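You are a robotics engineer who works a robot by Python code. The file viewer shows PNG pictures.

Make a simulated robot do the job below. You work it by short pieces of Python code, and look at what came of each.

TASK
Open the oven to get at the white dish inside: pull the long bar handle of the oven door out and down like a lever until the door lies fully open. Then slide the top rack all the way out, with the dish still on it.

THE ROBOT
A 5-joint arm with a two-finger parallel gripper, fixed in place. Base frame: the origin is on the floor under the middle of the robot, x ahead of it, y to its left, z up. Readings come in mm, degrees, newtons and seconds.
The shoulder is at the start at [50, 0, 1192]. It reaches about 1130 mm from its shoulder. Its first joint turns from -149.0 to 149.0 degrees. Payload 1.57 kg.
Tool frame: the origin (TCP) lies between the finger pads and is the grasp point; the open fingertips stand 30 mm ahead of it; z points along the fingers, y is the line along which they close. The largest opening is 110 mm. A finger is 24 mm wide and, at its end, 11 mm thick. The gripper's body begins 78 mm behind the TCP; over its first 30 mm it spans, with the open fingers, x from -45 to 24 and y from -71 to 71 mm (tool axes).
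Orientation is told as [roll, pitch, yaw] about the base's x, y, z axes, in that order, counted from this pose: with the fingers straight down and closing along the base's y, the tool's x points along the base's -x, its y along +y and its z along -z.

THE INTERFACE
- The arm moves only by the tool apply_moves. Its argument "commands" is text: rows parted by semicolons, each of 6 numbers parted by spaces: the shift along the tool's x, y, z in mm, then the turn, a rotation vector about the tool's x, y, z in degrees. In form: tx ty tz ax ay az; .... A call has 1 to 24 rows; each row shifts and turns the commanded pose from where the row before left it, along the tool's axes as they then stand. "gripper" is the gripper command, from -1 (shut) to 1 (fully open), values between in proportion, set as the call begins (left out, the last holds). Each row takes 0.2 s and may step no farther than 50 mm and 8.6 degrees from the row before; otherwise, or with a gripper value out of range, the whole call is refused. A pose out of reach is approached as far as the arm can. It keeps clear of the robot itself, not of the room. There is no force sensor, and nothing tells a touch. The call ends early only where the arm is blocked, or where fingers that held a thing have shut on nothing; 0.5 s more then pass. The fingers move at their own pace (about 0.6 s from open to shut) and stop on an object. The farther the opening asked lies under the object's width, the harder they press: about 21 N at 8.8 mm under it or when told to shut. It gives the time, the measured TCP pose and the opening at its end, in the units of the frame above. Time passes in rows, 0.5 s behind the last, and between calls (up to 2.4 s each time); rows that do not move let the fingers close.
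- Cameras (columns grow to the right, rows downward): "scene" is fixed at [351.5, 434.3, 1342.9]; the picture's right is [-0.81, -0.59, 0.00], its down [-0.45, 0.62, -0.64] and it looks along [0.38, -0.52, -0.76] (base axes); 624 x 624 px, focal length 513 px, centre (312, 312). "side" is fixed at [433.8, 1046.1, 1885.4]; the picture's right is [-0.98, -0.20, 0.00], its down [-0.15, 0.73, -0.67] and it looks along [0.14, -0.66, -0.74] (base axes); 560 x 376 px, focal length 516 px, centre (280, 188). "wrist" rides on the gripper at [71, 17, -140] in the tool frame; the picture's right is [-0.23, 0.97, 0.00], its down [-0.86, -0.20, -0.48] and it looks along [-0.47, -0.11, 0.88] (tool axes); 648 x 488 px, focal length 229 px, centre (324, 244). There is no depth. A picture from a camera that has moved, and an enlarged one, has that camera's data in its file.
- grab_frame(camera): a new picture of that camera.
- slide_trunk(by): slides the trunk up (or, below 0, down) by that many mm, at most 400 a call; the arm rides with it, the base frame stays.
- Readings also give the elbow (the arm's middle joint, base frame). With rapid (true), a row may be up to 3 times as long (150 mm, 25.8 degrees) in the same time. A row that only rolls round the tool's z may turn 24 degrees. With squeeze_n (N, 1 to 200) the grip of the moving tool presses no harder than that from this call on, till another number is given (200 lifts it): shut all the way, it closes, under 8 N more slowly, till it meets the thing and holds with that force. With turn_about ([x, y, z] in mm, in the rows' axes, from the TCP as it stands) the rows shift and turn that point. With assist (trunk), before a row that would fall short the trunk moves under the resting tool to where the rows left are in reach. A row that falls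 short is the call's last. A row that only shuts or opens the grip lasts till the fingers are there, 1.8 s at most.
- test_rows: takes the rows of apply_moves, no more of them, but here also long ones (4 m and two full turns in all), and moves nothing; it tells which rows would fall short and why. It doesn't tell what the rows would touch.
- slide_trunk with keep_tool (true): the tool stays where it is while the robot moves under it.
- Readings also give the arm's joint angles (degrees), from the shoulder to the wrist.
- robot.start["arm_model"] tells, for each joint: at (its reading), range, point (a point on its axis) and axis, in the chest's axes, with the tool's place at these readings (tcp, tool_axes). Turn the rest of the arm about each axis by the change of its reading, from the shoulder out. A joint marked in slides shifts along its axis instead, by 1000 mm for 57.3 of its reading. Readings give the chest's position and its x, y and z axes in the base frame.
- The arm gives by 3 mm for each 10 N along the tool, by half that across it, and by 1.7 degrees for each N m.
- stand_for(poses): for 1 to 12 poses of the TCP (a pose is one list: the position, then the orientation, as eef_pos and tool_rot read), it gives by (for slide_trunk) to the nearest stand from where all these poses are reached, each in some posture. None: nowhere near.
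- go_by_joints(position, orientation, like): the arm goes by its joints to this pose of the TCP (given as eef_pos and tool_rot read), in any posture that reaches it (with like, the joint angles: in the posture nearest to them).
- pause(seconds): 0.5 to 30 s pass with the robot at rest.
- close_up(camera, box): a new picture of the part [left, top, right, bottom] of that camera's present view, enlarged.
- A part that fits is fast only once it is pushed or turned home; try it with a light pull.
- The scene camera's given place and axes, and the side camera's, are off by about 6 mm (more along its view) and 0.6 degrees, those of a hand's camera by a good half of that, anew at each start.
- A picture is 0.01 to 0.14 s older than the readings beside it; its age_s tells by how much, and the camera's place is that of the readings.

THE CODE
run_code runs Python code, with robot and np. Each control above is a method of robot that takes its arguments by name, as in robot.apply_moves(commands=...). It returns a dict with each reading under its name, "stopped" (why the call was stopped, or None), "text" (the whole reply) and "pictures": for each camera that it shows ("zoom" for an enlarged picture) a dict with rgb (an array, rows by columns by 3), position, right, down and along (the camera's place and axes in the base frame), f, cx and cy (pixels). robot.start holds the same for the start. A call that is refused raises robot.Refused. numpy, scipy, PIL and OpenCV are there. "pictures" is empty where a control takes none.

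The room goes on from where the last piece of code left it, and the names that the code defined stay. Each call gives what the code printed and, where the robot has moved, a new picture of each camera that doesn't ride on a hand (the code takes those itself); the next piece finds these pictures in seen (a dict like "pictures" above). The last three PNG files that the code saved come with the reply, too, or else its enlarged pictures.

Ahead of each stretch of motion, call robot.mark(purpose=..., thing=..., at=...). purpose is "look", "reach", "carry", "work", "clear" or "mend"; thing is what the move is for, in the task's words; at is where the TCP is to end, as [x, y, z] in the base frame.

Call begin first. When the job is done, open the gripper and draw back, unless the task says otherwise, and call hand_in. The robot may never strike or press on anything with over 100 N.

Request:
begin()

```text
The code runs in /workdir/runs/start0.
clock: 0.0
eef_pos: [680.5, -24.2, 952.9]
tool_rot: [0.1, 0.1, 0.0]
grip_width: 109.9
joint angles: [2.2, 0.0, 0.0, 6.3, 0.0, -90.0, -2.2]
elbow: [580.9, -20.5, 1192.9]
trunk travel left (down, up): [-687.0, 283.0]
chest position: [0.7, -0.3, 1191.3]
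chest axes: [[1.0, 0.0, -0.0001], [0.0, 1.0, 0.0], [0.0001, 0.0, 1.0]]
at 0 s; pictures: scene, side
```

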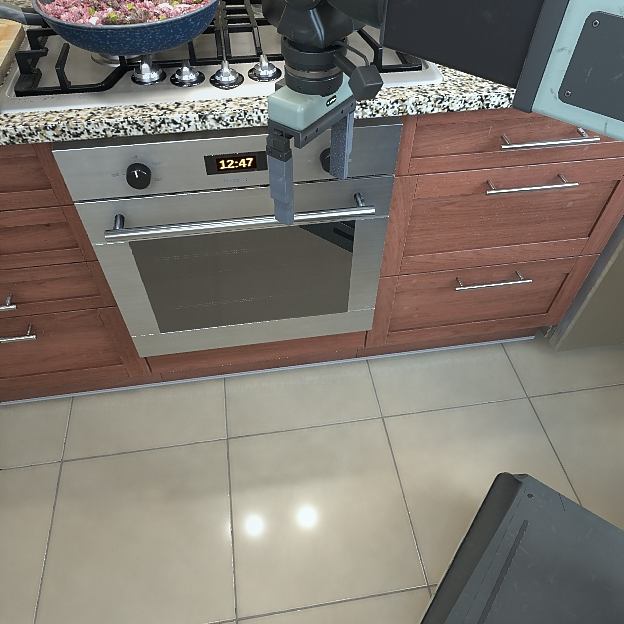

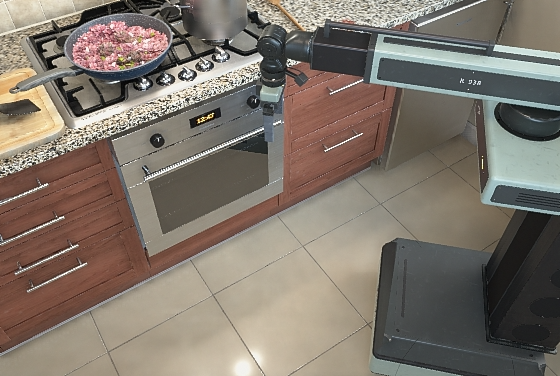

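```python
import pprint
s=robot.start
for k,v in s.items():
    if k!='pictures': print(k, ':', v)
for k,v in s['pictures'].items():
    print(k,{a:b for a,b in v.items() if a!='rgb'})
w=robot.grab_frame(camera='wrist')
print(w['text'])
from PIL import Image
Image.fromarray(w['pictures']['wrist']['rgb']).save('w0.png')
print({a:b for a,b in w['pictures']['wrist'].items() if a!='rgb'})
print([m for m in dir(robot) if not m.startswith('_')])
```

```text
stopped : None
text : clock: 0.0
eef_pos: [680.5, -24.2, 952.9]
tool_rot: [0.1, 0.1, 0.0]
grip_width: 109.9
joint angles: [2.2, 0.0, 0.0, 6.3, 0.0, -90.0, -2.2]
elbow: [580.9, -20.5, 1192.9]
trunk travel left (down, up): [-687.0, 283.0]
chest position: [0.7, -0.3, 1191.3]
chest axes: [[1.0, 0.0, -0.0001], [0.0, 1.0, 0.0], [0.0001, 0.0, 1.0]]
clock : 0.0
eef_pos : [680.5, -24.2, 952.9]
tool_rot : [0.1, 0.1, 0.0]
grip_width : 109.9
joint angles : [2.2, 0.0, 0.0, 6.3, 0.0, -90.0, -2.2]
elbow : [580.9, -20.5, 1192.9]
trunk travel left (down, up) : [-687.0, 283.0]
chest position : [0.7, -0.3, 1191.3]
chest axes : [[1.0, 0.0, -0.0001], [0.0, 1.0, 0.0], [0.0001, 0.0, 1.0]]
arm_model : {'at': [2.2, 0.01, 0.0, 6.33, 0.0, -90.0, -2.2], 'range': [[-147.0, 147.0], [0.0, 0.0], [0.0, 0.0], [0.0, 22.0], [-164.0, 164.0], [-115.0, 115.0], [-172.0, 172.0]], 'point': [[49.9, 0.0, -109.8], [49.9, 0.0, 0.2], [449.6, -15.4, 0.2], [580.0, -20.4, 0.2], [580.0, -20.4, 0.2], [679.9, -24.2, 0.2], [679.9, -24.3, -64.8]], 'axis': [[0.0001, 0.0, -1.0], [0.0, 0.0, 0.0], [0.0, 0.0, 0.0], [0.9993, -0.0384, 0.0001], [0.9993, -0.0384, 0.0001], [-0.0384, -0.9993, 0.0], [0.0001, 0.0, -1.0]], 'slides': [False, False, False, True, False, False, False], 'tcp': [679.9, -24.3, -237.8], 'tool_axes': [[-1.0, 0.0, -0.0001], [0.0, 1.0, 0.0], [0.0001, 0.0, -1.0]]}
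scene {'position': array([ 351.5,  434.3, 1342.9]), 'right': array([-0.8102, -0.5861,  0.    ]), 'down': array([-0.448 ,  0.6192, -0.6449]), 'along': array([ 0.378 , -0.5225, -0.7643]), 'f': 512.6, 'cx': 312.0, 'cy': 312.0, 'age_s': 0.091}
wrist {'position': array([ 607.3,   -6.4, 1093.4]), 'right': array([ 2.273e-01,  9.738e-01, -8.000e-04]), 'down': array([ 0.8557, -0.1994,  0.4777]), 'along': array([ 0.4649, -0.1093, -0.8785]), 'f': 229.1, 'cx': 324.0, 'cy': 244.0, 'age_s': 0.047}
side {'position': array([ 433.8, 1046.1, 1885.4]), 'right': array([-0.9795, -0.2015,  0.    ]), 'down': array([-0.1495,  0.7268, -0.6704]), 'along': array([ 0.1351, -0.6567, -0.742 ]), 'f': 516.5, 'cx': 280.0, 'cy': 188.0, 'age_s': 0.101}
taken
{'position': array([ 607.3,   -6.4, 1093.4]), 'right': array([ 2.273e-01,  9.738e-01, -8.000e-04]), 'down': array([ 0.8557, -0.1994,  0.4777]), 'along': array([ 0.4649, -0.1093, -0.8785]), 'f': 229.1, 'cx': 324.0, 'cy': 244.0, 'age_s': 0.047}
['Refused', 'start']
at 0 s; pictures: w0.png
```

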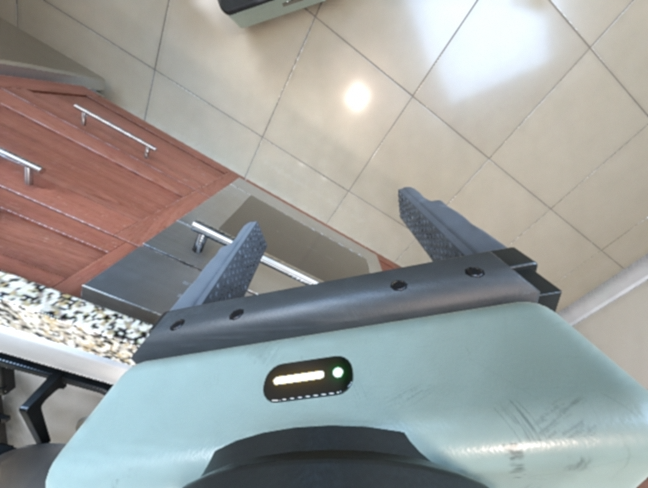

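```python
def cu(cam,box,name):
    r=robot.close_up(camera=cam,box=box)
    p=list(r['pictures'].values())[0]
    Image.fromarray(p['rgb']).save(name)
    print(name,p['rgb'].shape,p['f'],p['cx'],p['cy'])
    return p
z1=cu('scene',[40,100,240,300],'z1.png')
z2=cu('scene',[240,100,440,300],'z2.png')
z3=cu('side',[100,70,300,270],'z3.png')
```

```text
z1.png (624, 624, 3) 1599.2 848.6 661.4
z2.png (624, 624, 3) 1599.2 224.6 661.4
z3.png (376, 560, 3) 971.1 430.4 221.8
at 0 s; pictures: z1.png, z2.png, z3.png
```

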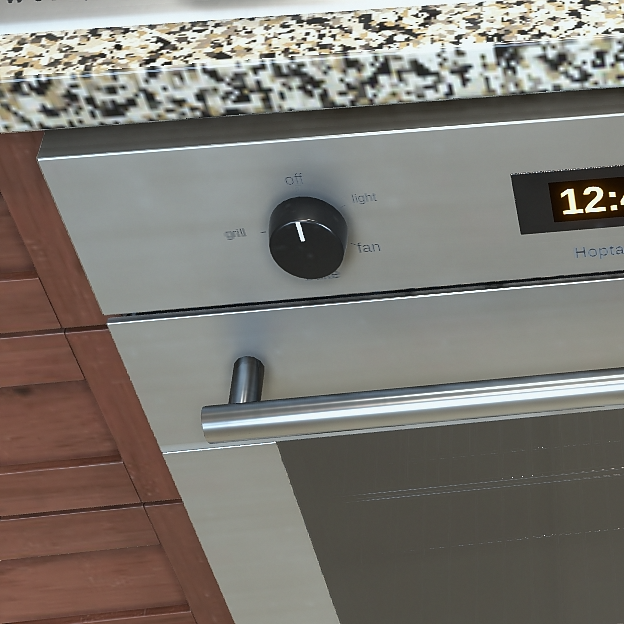

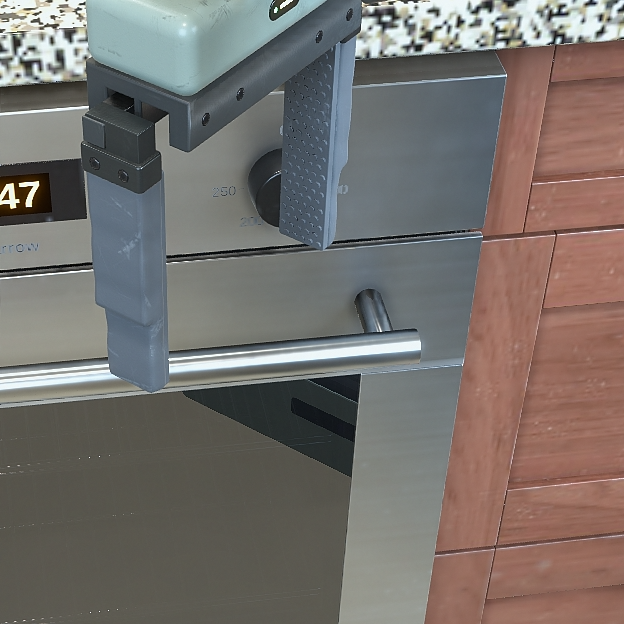

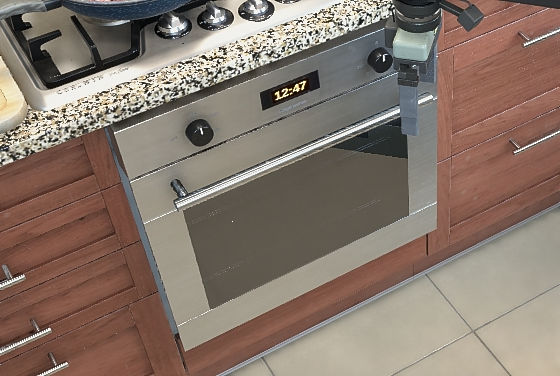

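```python
from PIL import ImageDraw
def zoom(cam,c,half):
    # close-up about pixel c
    if cam=='side': box=[c[0]-half*560/376,c[1]-half,c[0]+half*560/376,c[1]+half]
    elif cam=='wrist': box=[c[0]-half*648/488,c[1]-half,c[0]+half*648/488,c[1]+half]
    else: box=[c[0]-half,c[1]-half,c[0]+half,c[1]+half]
    r=robot.close_up(camera=cam,box=[float(b) for b in box])
    return list(r['pictures'].values())[0]
F0={'scene':(512.6,312,312),'side':(516.5,280,188),'wrist':(229.1,324,244)}
def annotate(p,cam,step=10,scale=1):
    f,cx,cy=F0[cam]; k=p['f']/f
    im=Image.fromarray(p['rgb'])
    if scale!=1: im=im.resize((int(im.width*scale),int(im.height*scale)),Image.LANCZOS)
    d=ImageDraw.Draw(im)
    for u in range(0,700,step):
        x=((u-cx)*k+p['cx'])*scale
        if 0<=x<im.width:
            d.line([x,0,x,8],fill=(255,255,0)); d.text((x+2,8),str(u),fill=(255,255,0))
            for v in range(0,700,step):
                y=((v-cy)*k+p['cy'])*scale
                if 0<=y<im.height: d.point([(x,y),(x+1,y),(x-1,y),(x,y+1),(x,y-1)],fill=(0,255,0))
    for v in range(0,700,step):
        y=((v-cy)*k+p['cy'])*scale
        if 0<=y<im.height:
            d.line([0,y,8,y],fill=(255,255,0)); d.text((10,y-5),str(v),fill=(255,255,0))
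    return im
a=zoom('side',(160,170),45); annotate(a,'side',scale=2).save('a.png')
b=zoom('side',(250,125),45); annotate(b,'side',scale=2).save('b.png')
c=zoom('side',(215,225),55); annotate(c,'side',scale=2).save('c.png')
for p in (a,b,c): print(p['f'],p['cx'],p['cy'])
```

```text
2157.9 781.3 263.2
2157.9 405.3 451.2
1765.6 502.2 61.5
at 0 s; pictures: a.png, b.png, c.png
```

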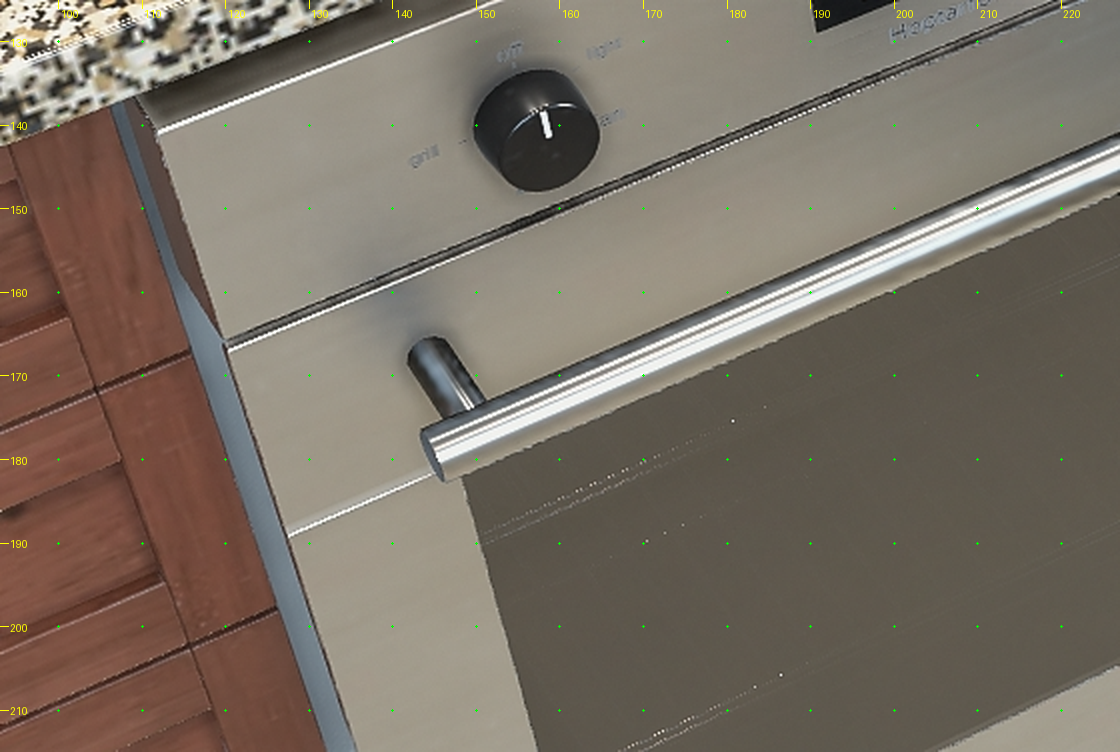

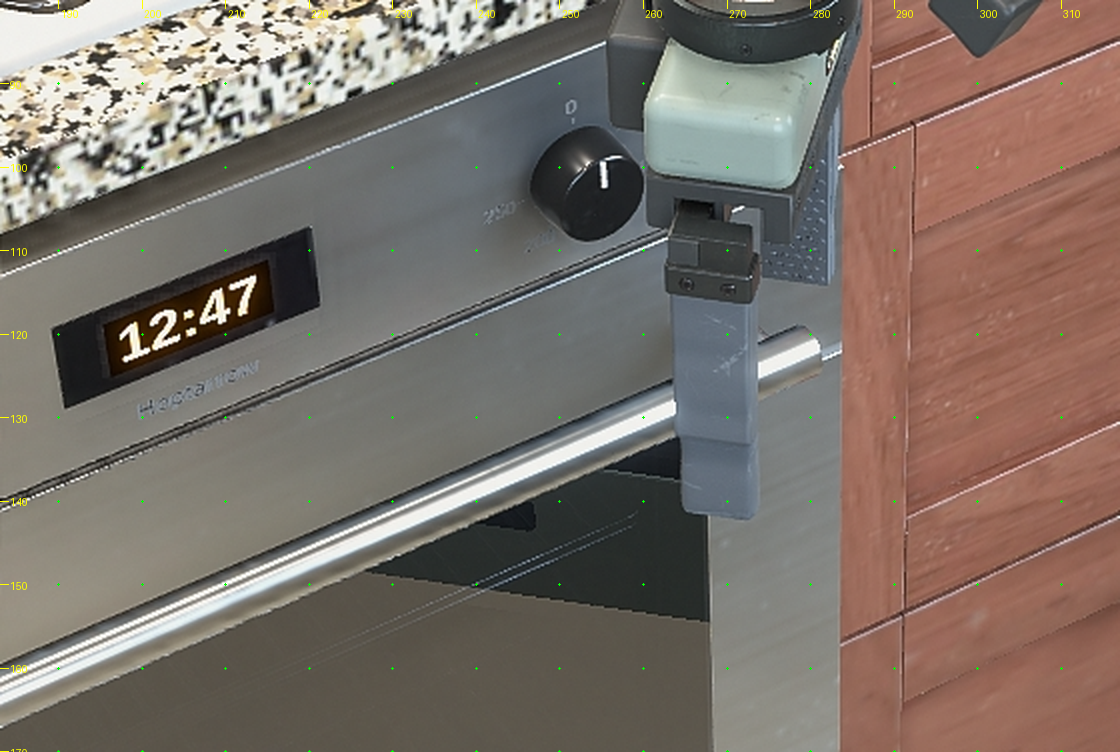

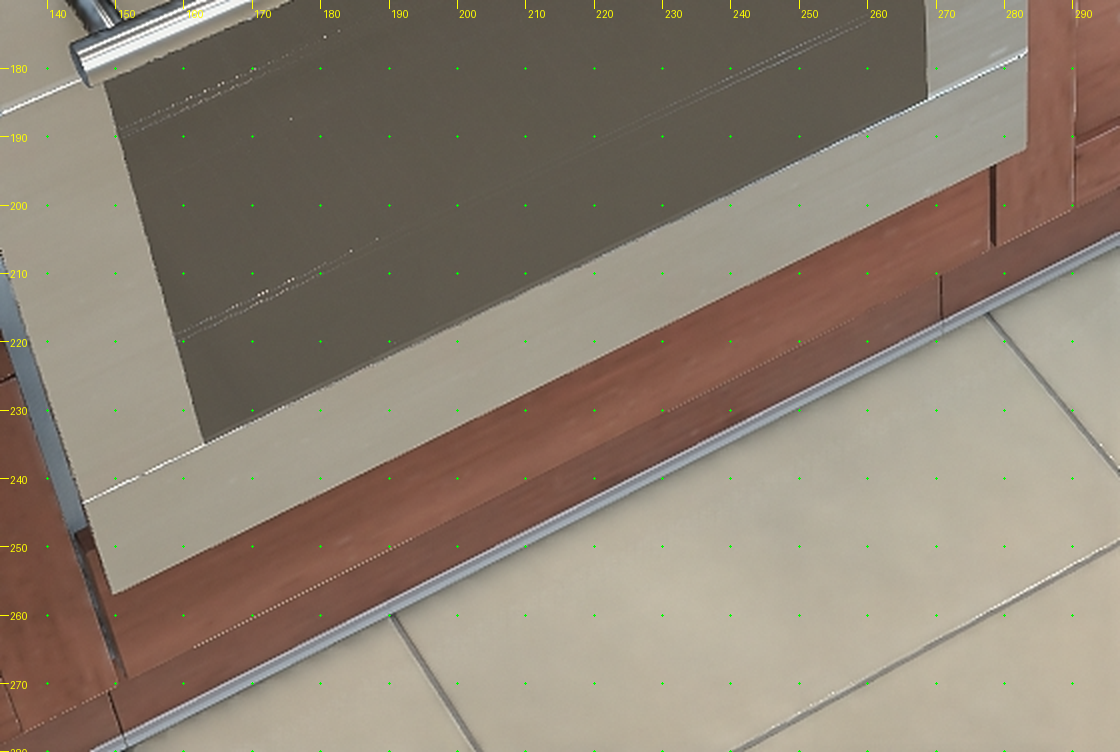

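```python
d=zoom('scene',(170,335),60); annotate(d,'scene',scale=1.5).save('a.png')
e=zoom('scene',(350,325),60); annotate(e,'scene',scale=1.5).save('b.png')
g=zoom('wrist',(230,240),100); annotate(g,'wrist',scale=1.7,step=20).save('c.png')
for p in (d,e,g): print(p['f'],p['cx'],p['cy'])
```

```text
2665.3 1050.4 192.4
2665.3 114.4 244.4
559.1 553.3 253.8
at 0 s; pictures: a.png, b.png, c.png
```

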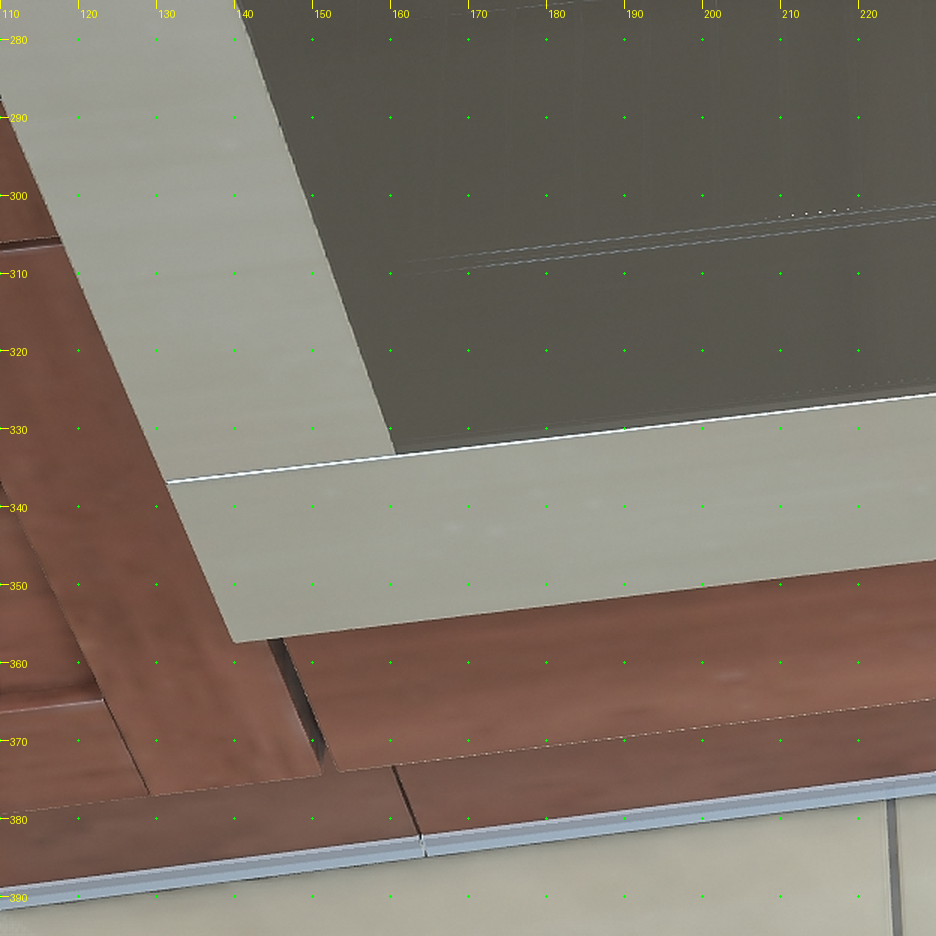

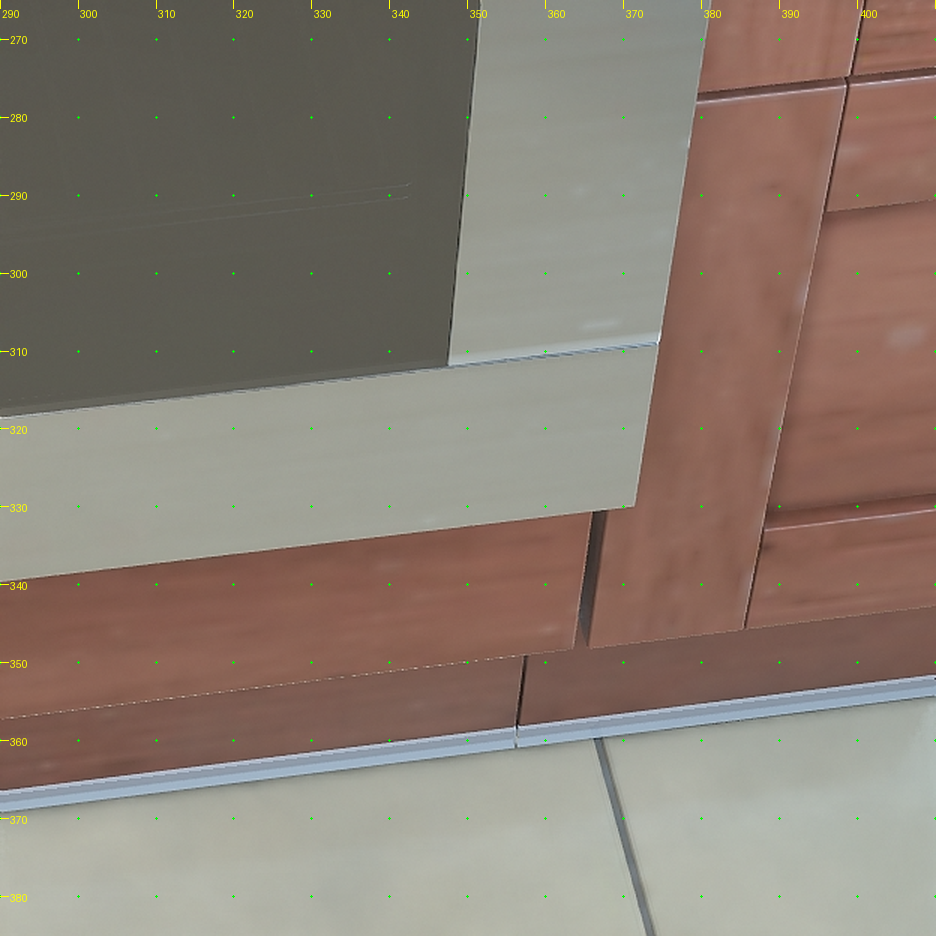

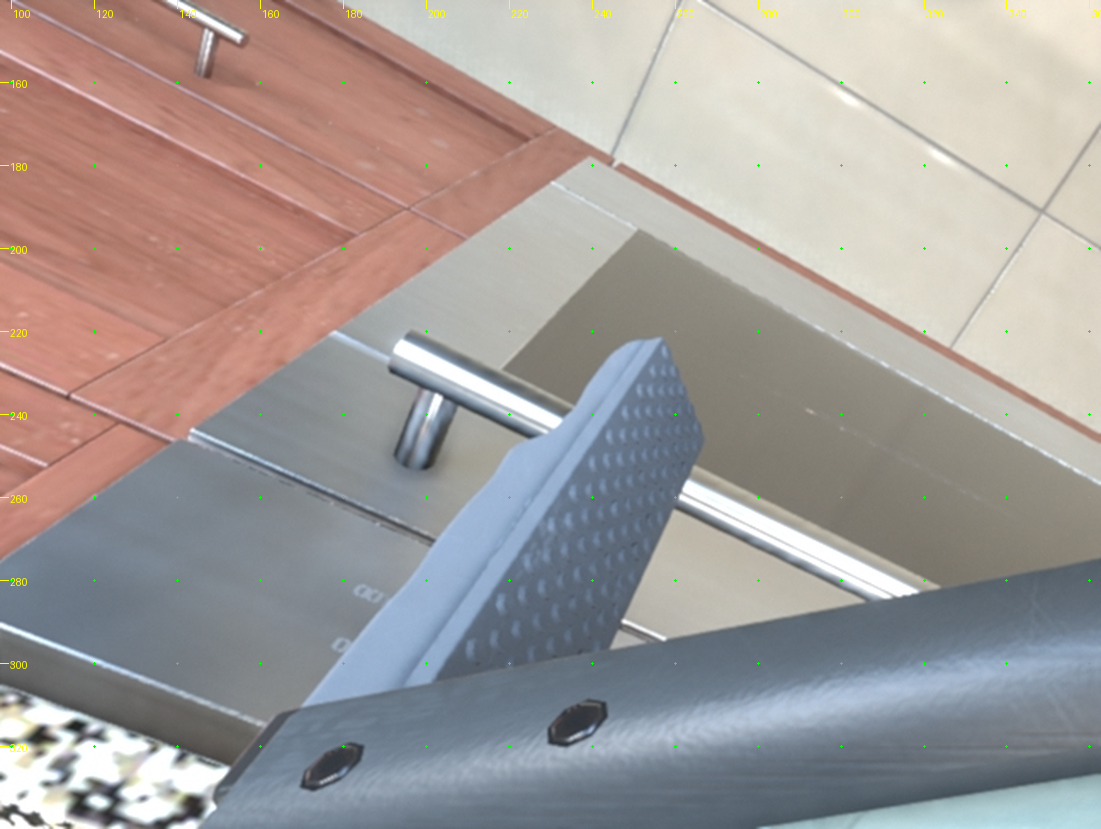

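```python
def ray(p,u,v,s=1):
    u/=s; v/=s
    dd=p['along']+p['right']*(u-p['cx'])/p['f']+p['down']*(v-p['cy'])/p['f']
    return np.array(p['position'],float),dd/np.linalg.norm(dd)
def tri(rs):
    A=np.zeros((3,3));B=np.zeros(3)
    for o,dd in rs:
        M=np.eye(3)-np.outer(dd,dd);A+=M;B+=M@o
    X=np.linalg.solve(A,B)
    return X,[round(float(np.linalg.norm(np.cross(X-o,dd))),1) for o,dd in rs]
def proj(p,X):
    q=np.array(X)-p['position']
    return np.array([p['cx']+p['f']*(q@p['right'])/(q@p['along']),p['cy']+p['f']*(q@p['down'])/(q@p['along'])])
S0=robot.start['pictures']['scene'];D0=robot.start['pictures']['side'];W0=w['pictures']['wrist']
obs={
'doorTL':[('scene',z1,107,323,1),('side',a,228,349,2)],
'panelTL':[('scene',z1,38,159,1),('side',a,158,132,2)],
'bandL':[('scene',z1,163,453,1),('side',a,288,537,2)],
'barL':[('scene',z1,204,425,1),('side',a,433,456,2)],
'postL':[('scene',z1,249,369,1),('side',a,427,353,2)],
'knobL':[('scene',z1,301,231,1),('side',a,546,124,2)],
'doorBL':[('scene',d,234,643,1.5),('side',c,112,595,2)],
'lbandL':[('scene',d,166,483,1.5),('side',c,83,502,2)],
'winBL':[('scene',d,397,455,1.5),('side',c,205,443,2)],
'doorBR':[('scene',e,634,506,1.5),('side',c,1027,149,2),('wrist',g,590,157,1.7)],
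'lbandR':[('scene',e,659,342,1.5),('side',c,1028,52,2),('wrist',g,553,182,1.7)],
'winBR':[('scene',e,449,366,1.5),('side',c,927,100,2),('wrist',g,638,229,1.7)],
'doorTR':[('scene',z2,482,236,1),('wrist',g,190,431,1.7)],
'bandR':[('scene',z2,463,365,1),('side',b,842,350,2),('wrist',g,334,331,1.7)],
'barR':[('scene',z2,420,343,1),('side',b,815,347,2),('wrist',g,400,350,1.7)],
'postR':[('scene',z2,368,300,1),('wrist',g,413,459,1.7)],
'tile1':[('scene',S0,228,438,1),('side',D0,213.5,295,1),('wrist',W0,349,191.5,1)],
'tile2':[('scene',S0,382.5,417,1),('side',D0,303,246,1),('wrist',W0,262.5,137,1)],
}
np.set_printoptions(precision=1,suppress=True)
P={}
for k,v in obs.items():
    P[k],r=tri([ray(*x[1:]) for x in v]); print(k,P[k],r)
```

```text
doorTL [1117.2   87.2  780.8] [4.9, 4.9]
panelTL [1119.    84.6  883.1] [4.9, 4.9]
bandL [1116.2   88.8  683.3] [4.3, 4.3]
barL [1044.5   92.2  746. ] [4.8, 4.8]
postL [1068.    41.1  741.7] [5.7, 5.7]
knobL [1013.4   14.8  843.3] [5.0, 5.0]
doorBL [1110.9   95.7  325.6] [3.8, 3.8]
lbandL [1111.1   94.5  406.6] [4.3, 4.3]
winBL [1061.5   48.3  409.5] [4.5, 4.5]
doorBR [ 705.8 -320.5  312.1] [7.9, 7.1, 4.7]
lbandR [ 705.4 -320.3  396.1] [8.1, 7.3, 4.6]
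winBR [ 753.3 -272.7  396.2] [7.6, 6.1, 3.8]
doorTR [ 720.2 -352.6  746.6] [0.6, 0.6]
bandR [ 705.4 -322.   680.3] [7.8, 8.0, 3.8]
barR [ 702.9 -252.3  743. ] [6.6, 6.6, 4.2]
postR [ 768.7 -298.4  708.8] [0.5, 0.5]
tile1 [919.   41.3  36.8] [4.7, 3.4, 3.0]
tile2 [ 607.4 -271.7   31.3] [8.1, 7.4, 4.6]
at 0 s; pictures: none, as the robot has not moved
```

```python
def sheet(cam,pts,half,name,size=300,cols=4):
    ims=[];ps=[]
    for q in pts:
        p=zoom(cam,q,half); ps.append(p)
        f,cx,cy=F0[cam];k=p['f']/f
        x=(q[0]-cx)*k+p['cx'];y=(q[1]-cy)*k+p['cy']
        R=10*k
        im=Image.fromarray(p['rgb']).transform((size,size),Image.EXTENT,(x-R,y-R,x+R,y+R),Image.BICUBIC)
        dr=ImageDraw.Draw(im)
        dr.text((2,2),f"{len(ims)}: {q[0]:.1f},{q[1]:.1f}",fill=(255,0,0))
        dr.line([size/2-4,size/2,size/2+4,size/2],fill=(255,0,0));dr.line([size/2,size/2-4,size/2,size/2+4],fill=(255,0,0))
        dr.rectangle([0,0,size-1,size-1],outline=(0,0,0))
        ims.append(im)
    rows=(len(ims)+cols-1)//cols
    out=Image.new('RGB',(cols*size,rows*size))
    for i,im in enumerate(ims): out.paste(im,((i%cols)*size,(i//cols)*size))
    out.save(name)
def onz(p,u,v,z,s=1):
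    o,dd=ray(p,u,v,s);return o+dd*(z-o[2])/dd[2]
tp={}
for cam,p,t1,t2,shape in (('scene',S0,(228,438),(382.5,417),(624,624)),('side',D0,(213.5,295),(303,246),(560,376)),('wrist',W0,(349,191.5),(262.5,137),(648,488))):
    A=onz(p,*t1,0);B=onz(p,*t2,0);eu=A-B;en=np.array([-eu[1],eu[0],0])
    print(cam,A,B,np.linalg.norm(eu),np.degrees(np.arctan2(eu[1],eu[0])))
    for i in range(-3,5):
        for j in range(0,4):
            q=proj(p,A+i*eu+j*en)
            if 5<q[0]<shape[0]-5 and 5<q[1]<shape[1]-5: tp.setdefault(cam,{})[(i,j)]=q
    print(tp[cam])
```

```text
scene [934.5  35.2   0. ] [ 613.4 -279.2    0. ] 449.43747878517496 44.392014396558636
{(-2, 0): array([528.4, 397.2]), (-2, 1): array([605. , 555.5]), (-1, 0): array([382.5, 417. ]), (-1, 1): array([427.3, 585.6]), (0, 0): array([228., 438.]), (0, 1): array([236.6, 617.9]), (1, 0): array([ 64.1, 460.3])}
side [926.6  18.3   0. ] [ 606.1 -301.3    0. ] 452.603339153368 44.920388188093675
{(-3, 0): array([448.1, 166.5]), (-3, 1): array([519.7, 225. ]), (-2, 0): array([380.4, 203.6]), (-2, 1): array([449.7, 270.7]), (-2, 2): array([536.9, 355.1]), (-1, 0): array([303., 246.]), (-1, 1): array([368.3, 323.7]), (0, 0): array([213.5, 295. ]), (1, 0): array([108.9, 352.2])}
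wrist [932.2  40.8   0. ] [ 611.5 -282.     0. ] 455.0162363366498 45.18301701807209
{(-2, 0): array([153.6,  68.3]), (-1, 0): array([262.5, 137. ]), (-1, 1): array([316.2,  15.9]), (0, 0): array([349. , 191.5]), (0, 1): array([413.4,  96.3]), (1, 0): array([419.4, 235.8]), (1, 1): array([489.3, 159.1]), (1, 2): array([589.7,  48.9]), (2, 0): array([477.7, 272.6]), (2, 1): array([550.1, 209.4]), (3, 0): array([526.9, 303.6]), (3, 1): array([600. , 250.6]), (4, 0): array([568.9, 330.1]), (4, 1): array([641.6, 285. ])}
at 0 s; pictures: none, as the robot has not moved
```

```python
TS={(-2,0):(528.4,397.2),(-1,0):(382.5,417),(-1,1):(427.3,585.6),(0,0):(228,438),(0,1):(236.6,617.9),(1,0):(63,460.3)}
TD={(-2,0):(380.4,203.6),(-1,0):(303,246),(-1,1):(368.3,323.7),(0,0):(213.5,295),(1,0):(108,352.2),(-3,0):(448.1,166.5)}
TW={(-2,0):(154,69),(-1,0):(262.5,137),(-1,1):(316.2,15.9),(0,0):(349,191.5),(0,1):(413.4,96.3),(1,1):(489.3,159.1),(1,2):(589.7,48.9),(2,1):(550.1,209.4),(3,1):(600,250.6)}
sheet('scene',list(TS.values()),52,'a.png',cols=3)
sheet('side',list(TD.values()),23,'b.png',cols=3)
sheet('wrist',list(TW.values()),15,'c.png',cols=3)
```

```text
Traceback (most recent call last):
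  File "code7", line 5, in <module>
    sheet('scene',list(TS.values()),52,'a.png',cols=3)
    ~~~~~^^^^^^^^^^^^^^^^^^^^^^^^^^^^^^^^^^^^^^^^^^^^^
  File "code6", line 5, in sheet
    p=zoom(cam,q,half); ps.append(p)
  File "code3", line 8, in zoom
    r=robot.close_up(camera=cam,box=[float(b) for b in box])
Refused: 637.6 is not a number from 0 to 624
at 0 s; pictures: 012_zoom.png, 013_zoom.png
```

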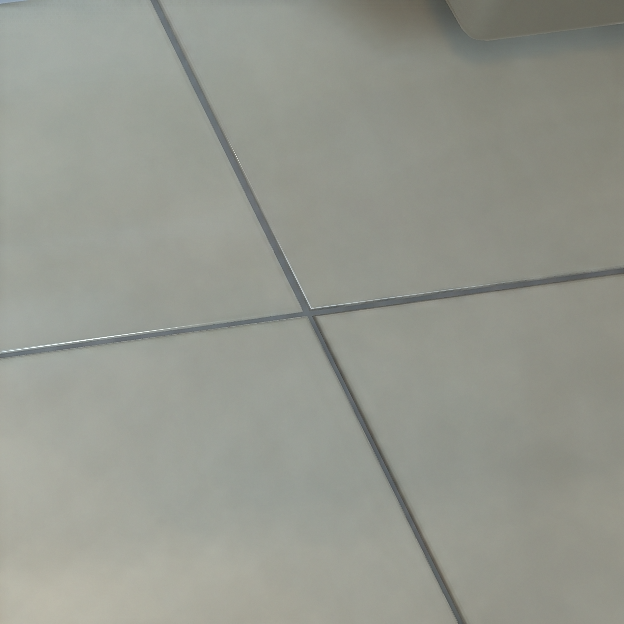

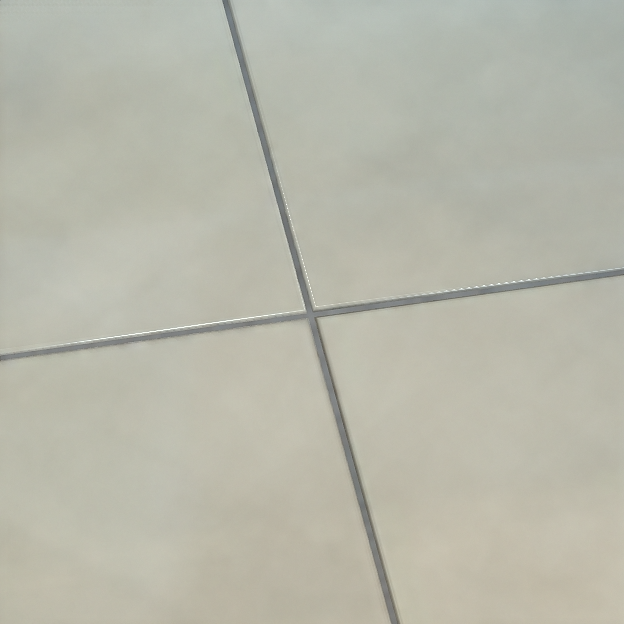

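```python
SZ={'scene':(624,624),'side':(560,376),'wrist':(648,488)}
def zoom(cam,c,half):
    Wd,H=SZ[cam];hw=half*Wd/H
    x=min(max(c[0],hw),Wd-hw);y=min(max(c[1],half),H-half)
    box=[max(0,x-hw),max(0,y-half),min(Wd,x+hw),min(H,y+half)]
    r=robot.close_up(camera=cam,box=[float(b) for b in box])
    return list(r['pictures'].values())[0]
sheet('scene',list(TS.values()),52,'a.png',cols=3)
sheet('side',list(TD.values()),32,'b.png',cols=3)
sheet('wrist',list(TW.values()),41,'c.png',cols=3)
```

```text
at 0 s; pictures: a.png, b.png, c.png
```

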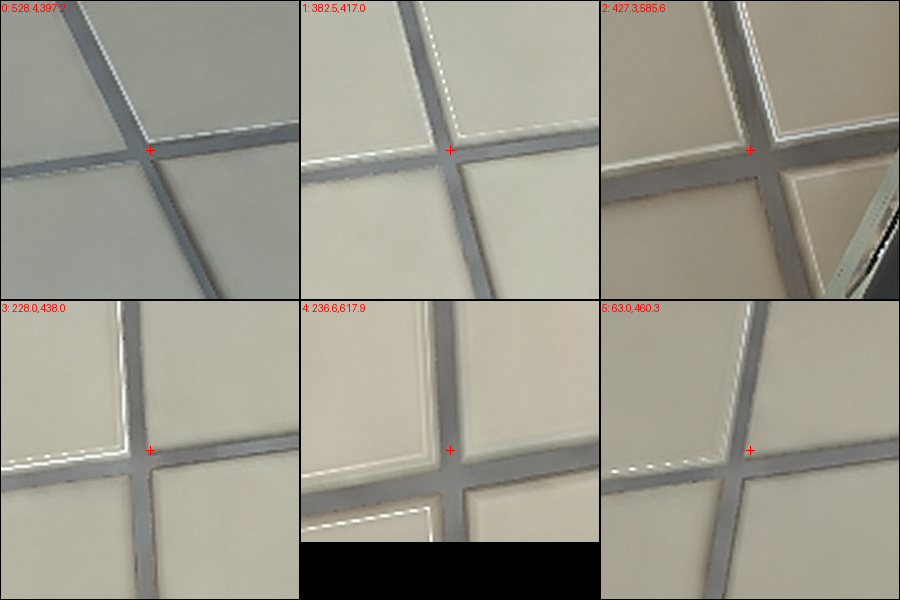

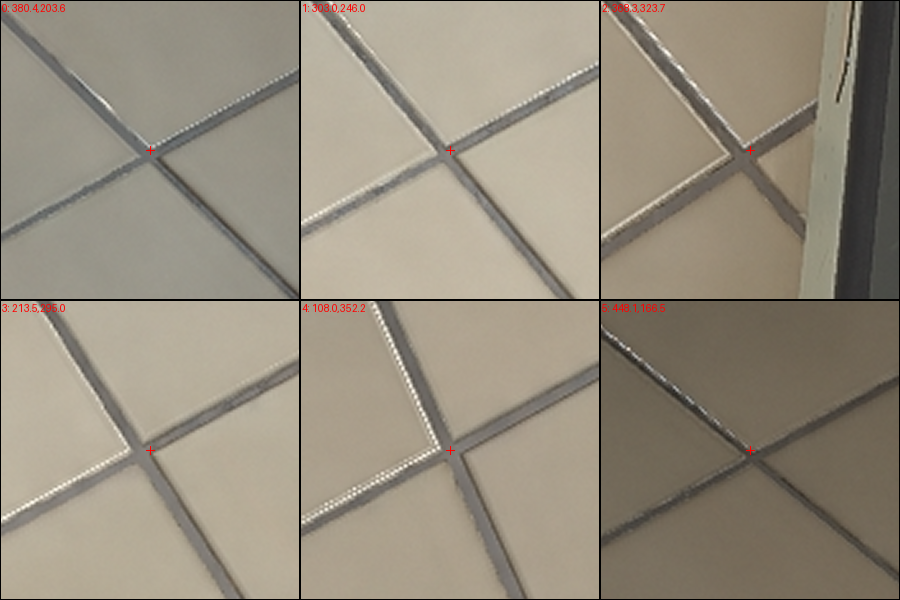

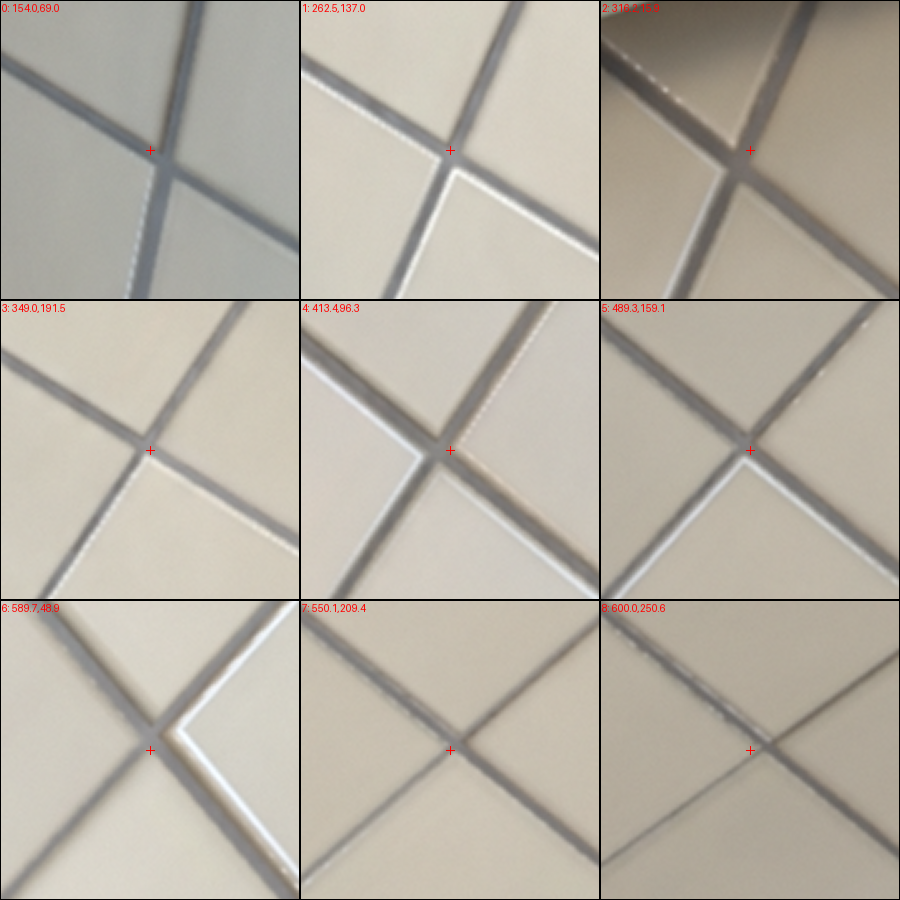

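```python
def fix(T,pts):
    out={}
    for i,((k,q),pp) in enumerate(zip(T.items(),pts)):
        out[k]=np.array(q)+(np.array(pp)-np.array([(i%3)*300+150,(i//3)*300+150]))/15
    return out
TS2=fix(TS,[(143,152),(448,153),(764,161),(140,460),(451,477),(736,468)])
TD2=fix(TD,[(150,157),(447,157),(742,158),(139,452),(450,449),(751,456)])
TW2=fix(TW,[(165,165),(450,157),(737,166),(149,445),(437,453),(747,447),(156,737),(456,743),(768,746)])
gs=zoom('scene',(312,165),65); Image.fromarray(gs['rgb']).resize((1248,1248),Image.LANCZOS).save('a.png')
gd=zoom('side',(272,113),33); Image.fromarray(gd['rgb']).resize((1120,752),Image.LANCZOS).save('b.png')
gw=zoom('wrist',(335,260),130); Image.fromarray(gw['rgb']).resize((1296,976),Image.LANCZOS).save('c.png')
```

```text
at 0 s; pictures: a.png, b.png, c.png
```

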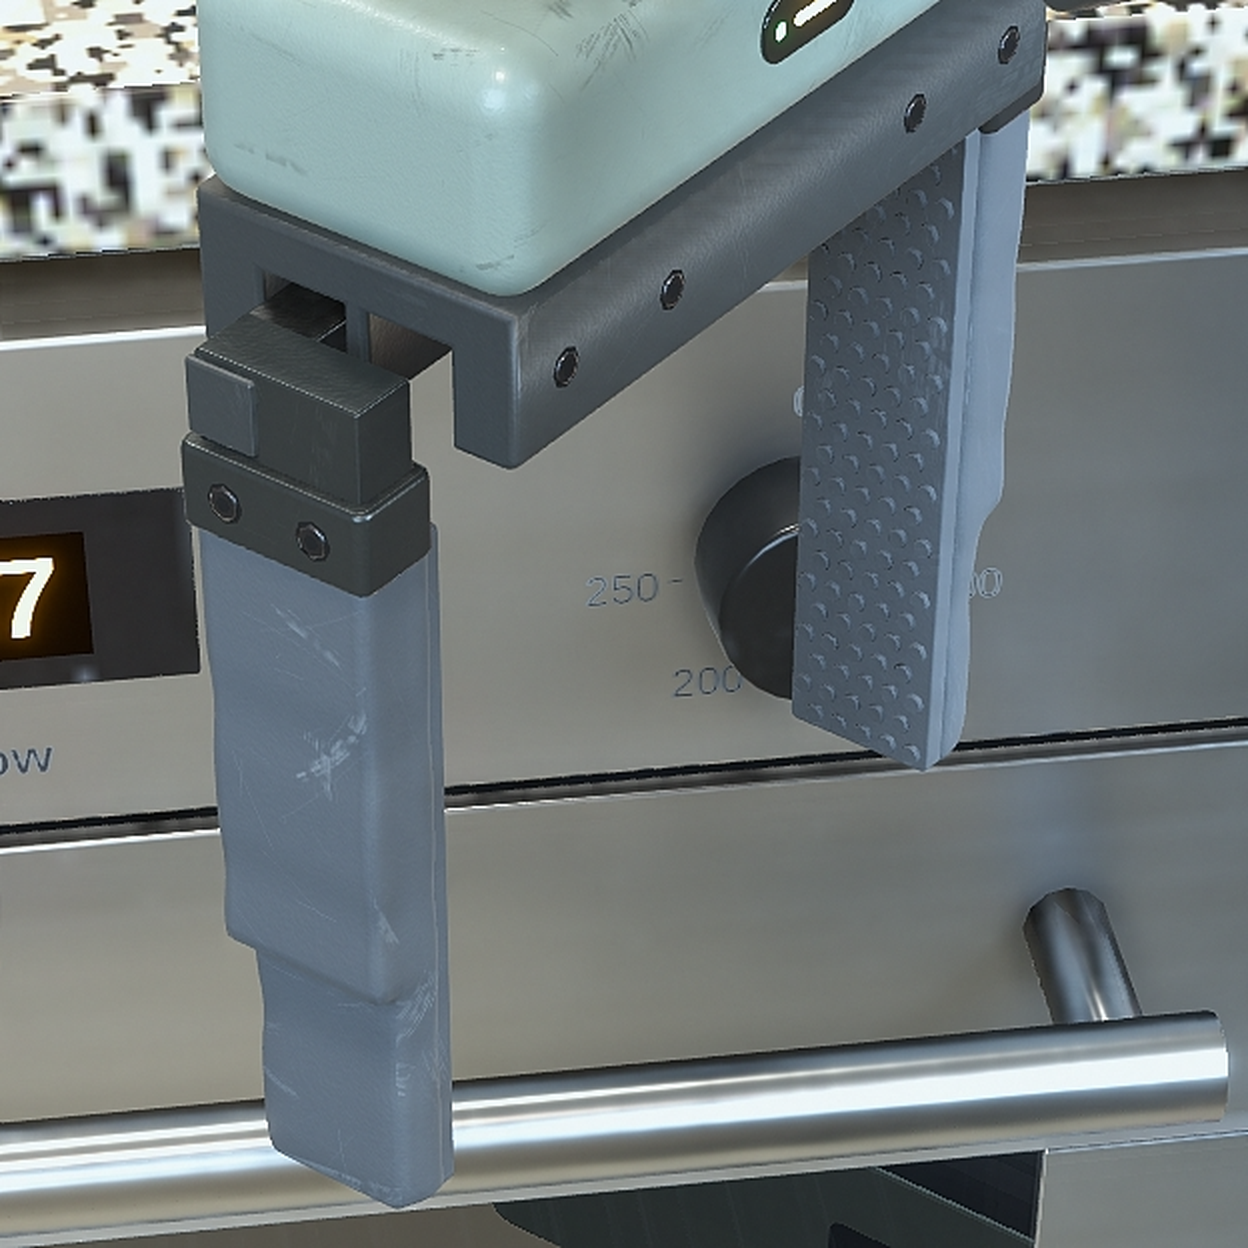

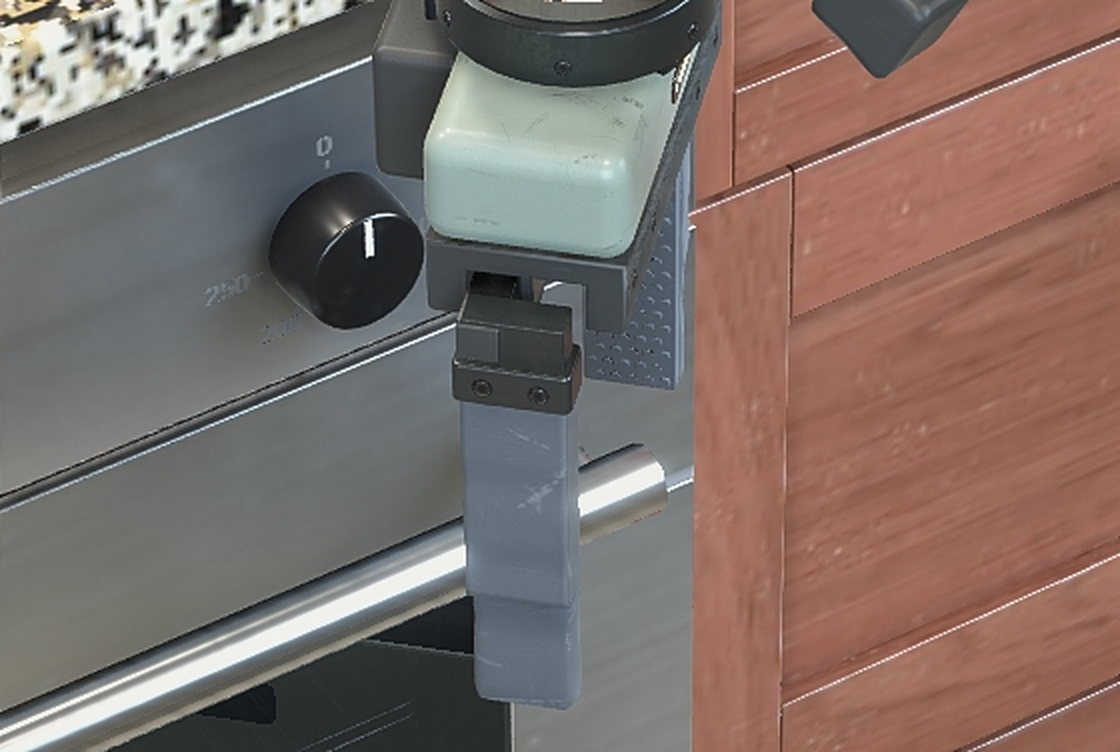

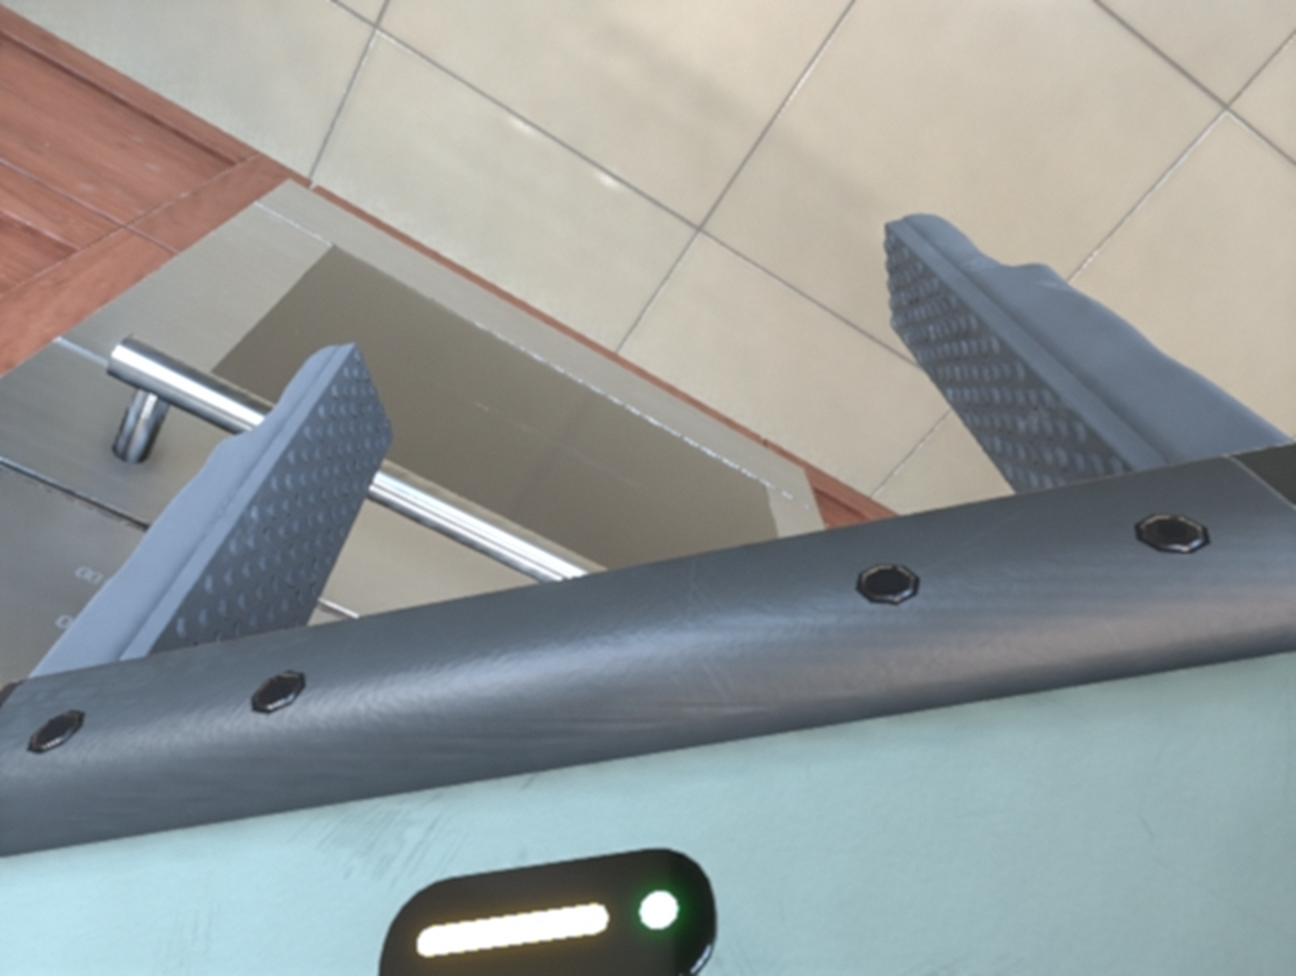

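```python
from scipy.spatial.transform import Rotation as Rot
from scipy.optimize import least_squares
R0=np.diag([-1.,1,-1])
def rpy2R(r): return Rot.from_euler('xyz',r,degrees=True).as_matrix()@R0
def R2rpy(R): return Rot.from_matrix(R@R0).as_euler('xyz',degrees=True)
def corr(p,dl):
    # dl: shift in camera axes (mm), rot vec in camera axes (deg)
    C=np.array([p['right'],p['down'],p['along']]).T
    U,_,Vt=np.linalg.svd(C);C=U@Vt
    C2=C@Rot.from_rotvec(dl[3:6],degrees=True).as_matrix()
    q=dict(p);q['position']=np.array(p['position'])+C@dl[:3];q['right'],q['down'],q['along']=C2.T
    return q
par=dict(ox=910,oy=-120,yaw=45,hw=295,zT=770,zP=870,zb=670,zl=390,zB=305,ww=227,bl=245,bn=50,bz=735,pu=210,ku=170,kn=25,kz=830,
         tu=100,tn=100,ts=452,pw=12,sx=24,sy1=27,sy2=50,sz=-86,fx=7,fy=72,fz=-72,ly=10,lz=-110,lx=24)
names=list(par)
T0=np.array(robot.start['eef_pos']);RT0=rpy2R([0.05,0.05,0])
def model(q):
    ya=np.radians(q['yaw']);eu=np.array([np.cos(ya),np.sin(ya),0]);en=np.array([-eu[1],eu[0],0]);O=np.array([q['ox'],q['oy'],0])
    L=lambda u,n,z:O+u*eu+n*en+np.array([0,0,z])
    G=lambda x,y,z:T0+RT0@np.array([x,y,z])
    h=q['hw']
    M={'doorTL':L(h,0,q['zT']),'panelTL':L(h,0,q['zP']),'bandL':L(h,0,q['zb']),'barL':L(q['bl'],q['bn'],q['bz']),'postL':L(q['pu'],0,q['bz']),
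       'knobL':L(q['ku'],q['kn'],q['kz']),'doorBL':L(h,0,q['zB']),'lbandL':L(h,0,q['zl']),'winBL':L(q['ww'],0,q['zl']),
       'doorBR':L(-h,0,q['zB']),'lbandR':L(-h,0,q['zl']),'winBR':L(-q['ww'],0,q['zl']),'doorTR':L(-h,0,q['zT']),'bandR':L(-h,0,q['zb']),
       'barR':L(-q['bl'],q['bn'],q['bz']),'postR':L(-q['pu'],0,q['bz']),'panelTR':L(-h,0,q['zP']),
       'pad--':G(-q['pw'],-55,30),'pad+-':G(q['pw'],-55,30),'pad++':G(q['pw'],55,30),'pad-+':G(-q['pw'],55,30),
       's1':G(q['sx'],q['sy2'],q['sz']),'s2':G(q['sx'],q['sy1'],q['sz']),'s3':G(q['sx'],-q['sy1'],q['sz']),'s4':G(q['sx'],-q['sy2'],q['sz']),
       'f1':G(-q['fx'],q['fy'],q['fz']),'f2':G(q['fx'],q['fy'],q['fz']),'led':G(q['lx'],q['ly'],q['lz'])}
    for i in range(-3,5):
        for j in range(4): M[(i,j)]=L(q['tu']+i*q['ts'],q['tn']+j*q['ts'],0)
    return M
OB=[]
for k,v in obs.items():
    if k.startswith('tile'):continue
    for x in v: OB.append((k,x[0],x[1],np.array(x[2:4])/x[4],0.8 if k[:3] in('pos','bar') else 0.3))
OB.append(('panelTR','scene',z2,np.array([507,75]),0.3))
for cam,p,T in (('scene',S0,TS2),('side',D0,TD2),('wrist',W0,TW2)):
    for k,q in T.items(): OB.append((k,cam,p,q,0.25))
for k,q in {'pad--':(793,713),'pad+-':(923,770),'s1':(567,367),'s2':(673,289),'s3':(915,113),'s4':(1009,45),'f1':(223,503),'f2':(312,542),'led':(780,32)}.items(): OB.append((k,'scene',gs,np.array(q)/2,0.4))
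for k,q in {'pad--':(586,378),'pad+-':(674,389),'f1':(482,388),'f2':(539,396)}.items(): OB.append((k,'side',gd,np.array(q)/2,0.4))
for k,q in {'pad--':(393,437),'pad+-':(355,343),'pad++':(885,224),'pad-+':(892,326),'s1':(1171,533),'s2':(888,583),'s3':(278,691),'s4':(56,731),'led':(658,909)}.items(): OB.append((k,'wrist',gw,np.array(q)/2,0.6))
OB.append(('doorBL','wrist',gw,np.array([804,467])/2,0.5));OB.append(('winBL','wrist',gw,np.array([767,483])/2,0.5))
cams=['scene','side','wrist']
def res(x,verbose=False):
    dl={c:x[6*i:6*i+6] for i,c in enumerate(cams)}
    q=dict(zip(names,x[18:]));M=model(q);r=[]
    for k,cam,p,uv,sg in OB:
        e_=(proj(corr(p,dl[cam]),M[k])-uv)*F0[cam][0]/p['f']
        if verbose and np.linalg.norm(e_)>0.5: print(k,cam,np.round(e_,2))
        r+=list(e_/sg)
    for c_ in cams:
        s_=0.55 if c_=='wrist' else 1
        r+=list(dl[c_]/(np.array([4,4,7,.4,.4,.4])*s_))
    r.append((q['pw']-12)/0.5)
    return np.array(r)
sol=least_squares(res,np.r_[np.zeros(18),list(par.values())])
res(sol.x,True)
cov=np.linalg.inv(sol.jac.T@sol.jac);sd=np.sqrt(np.diag(cov))
np.set_printoptions(precision=2,suppress=True)
DL={c_:sol.x[6*i:6*i+6] for i,c_ in enumerate(cams)};print(DL,sol.cost)
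Q=dict(zip(names,sol.x[18:]))
for n_,s_ in zip(names,sd[18:]): print(n_,round(Q[n_],1),'+-',round(s_,1))
```

```text
barL side [-0.7  0.1]
postL scene [ 0.1 -0.6]
barR scene [-0.4  0.8]
pad-- wrist [ 0.4 -0.6]
pad+- wrist [ 0.5 -0.1]
pad++ wrist [-0.6 -0.1]
pad-+ wrist [-0.   0.9]
doorBL wrist [-0.   0.6]
winBL wrist [-0.6 -0.1]
{'scene': array([ 1.76, -3.15,  3.46,  0.31,  0.03, -0.5 ]), 'side': array([-3.53,  5.55,  3.02,  0.05, -0.21, -0.22]), 'wrist': array([-2.26,  3.52,  5.04, -0.15, -0.52,  0.1 ])} 23.78128052832315
ox 925.7 +- 0.6
oy -130.9 +- 1.0
yaw 45.1 +- 0.1
hw 296.0 +- 0.4
zT 765.9 +- 0.9
zP 872.2 +- 0.8
zb 665.7 +- 1.0
zl 375.4 +- 1.3
zB 290.9 +- 1.5
ww 227.2 +- 0.5
bl 248.3 +- 0.9
bn 49.2 +- 1.4
bz 725.7 +- 1.3
pu 227.4 +- 0.9
ku 169.5 +- 0.6
kn 22.7 +- 2.1
kz 830.8 +- 1.6
tu 118.8 +- 0.4
tn 103.0 +- 1.0
ts 451.8 +- 0.4
pw 11.5 +- 0.2
sx 22.8 +- 0.3
sy1 25.1 +- 0.2
sy2 45.7 +- 0.3
sz -85.7 +- 0.5
fx 6.6 +- 0.3
fy 73.0 +- 0.7
fz -70.7 +- 0.6
ly 6.4 +- 0.2
lz -109.5 +- 0.6
lx 24.1 +- 0.7
at 0 s; pictures: none, as the robot has not moved
```

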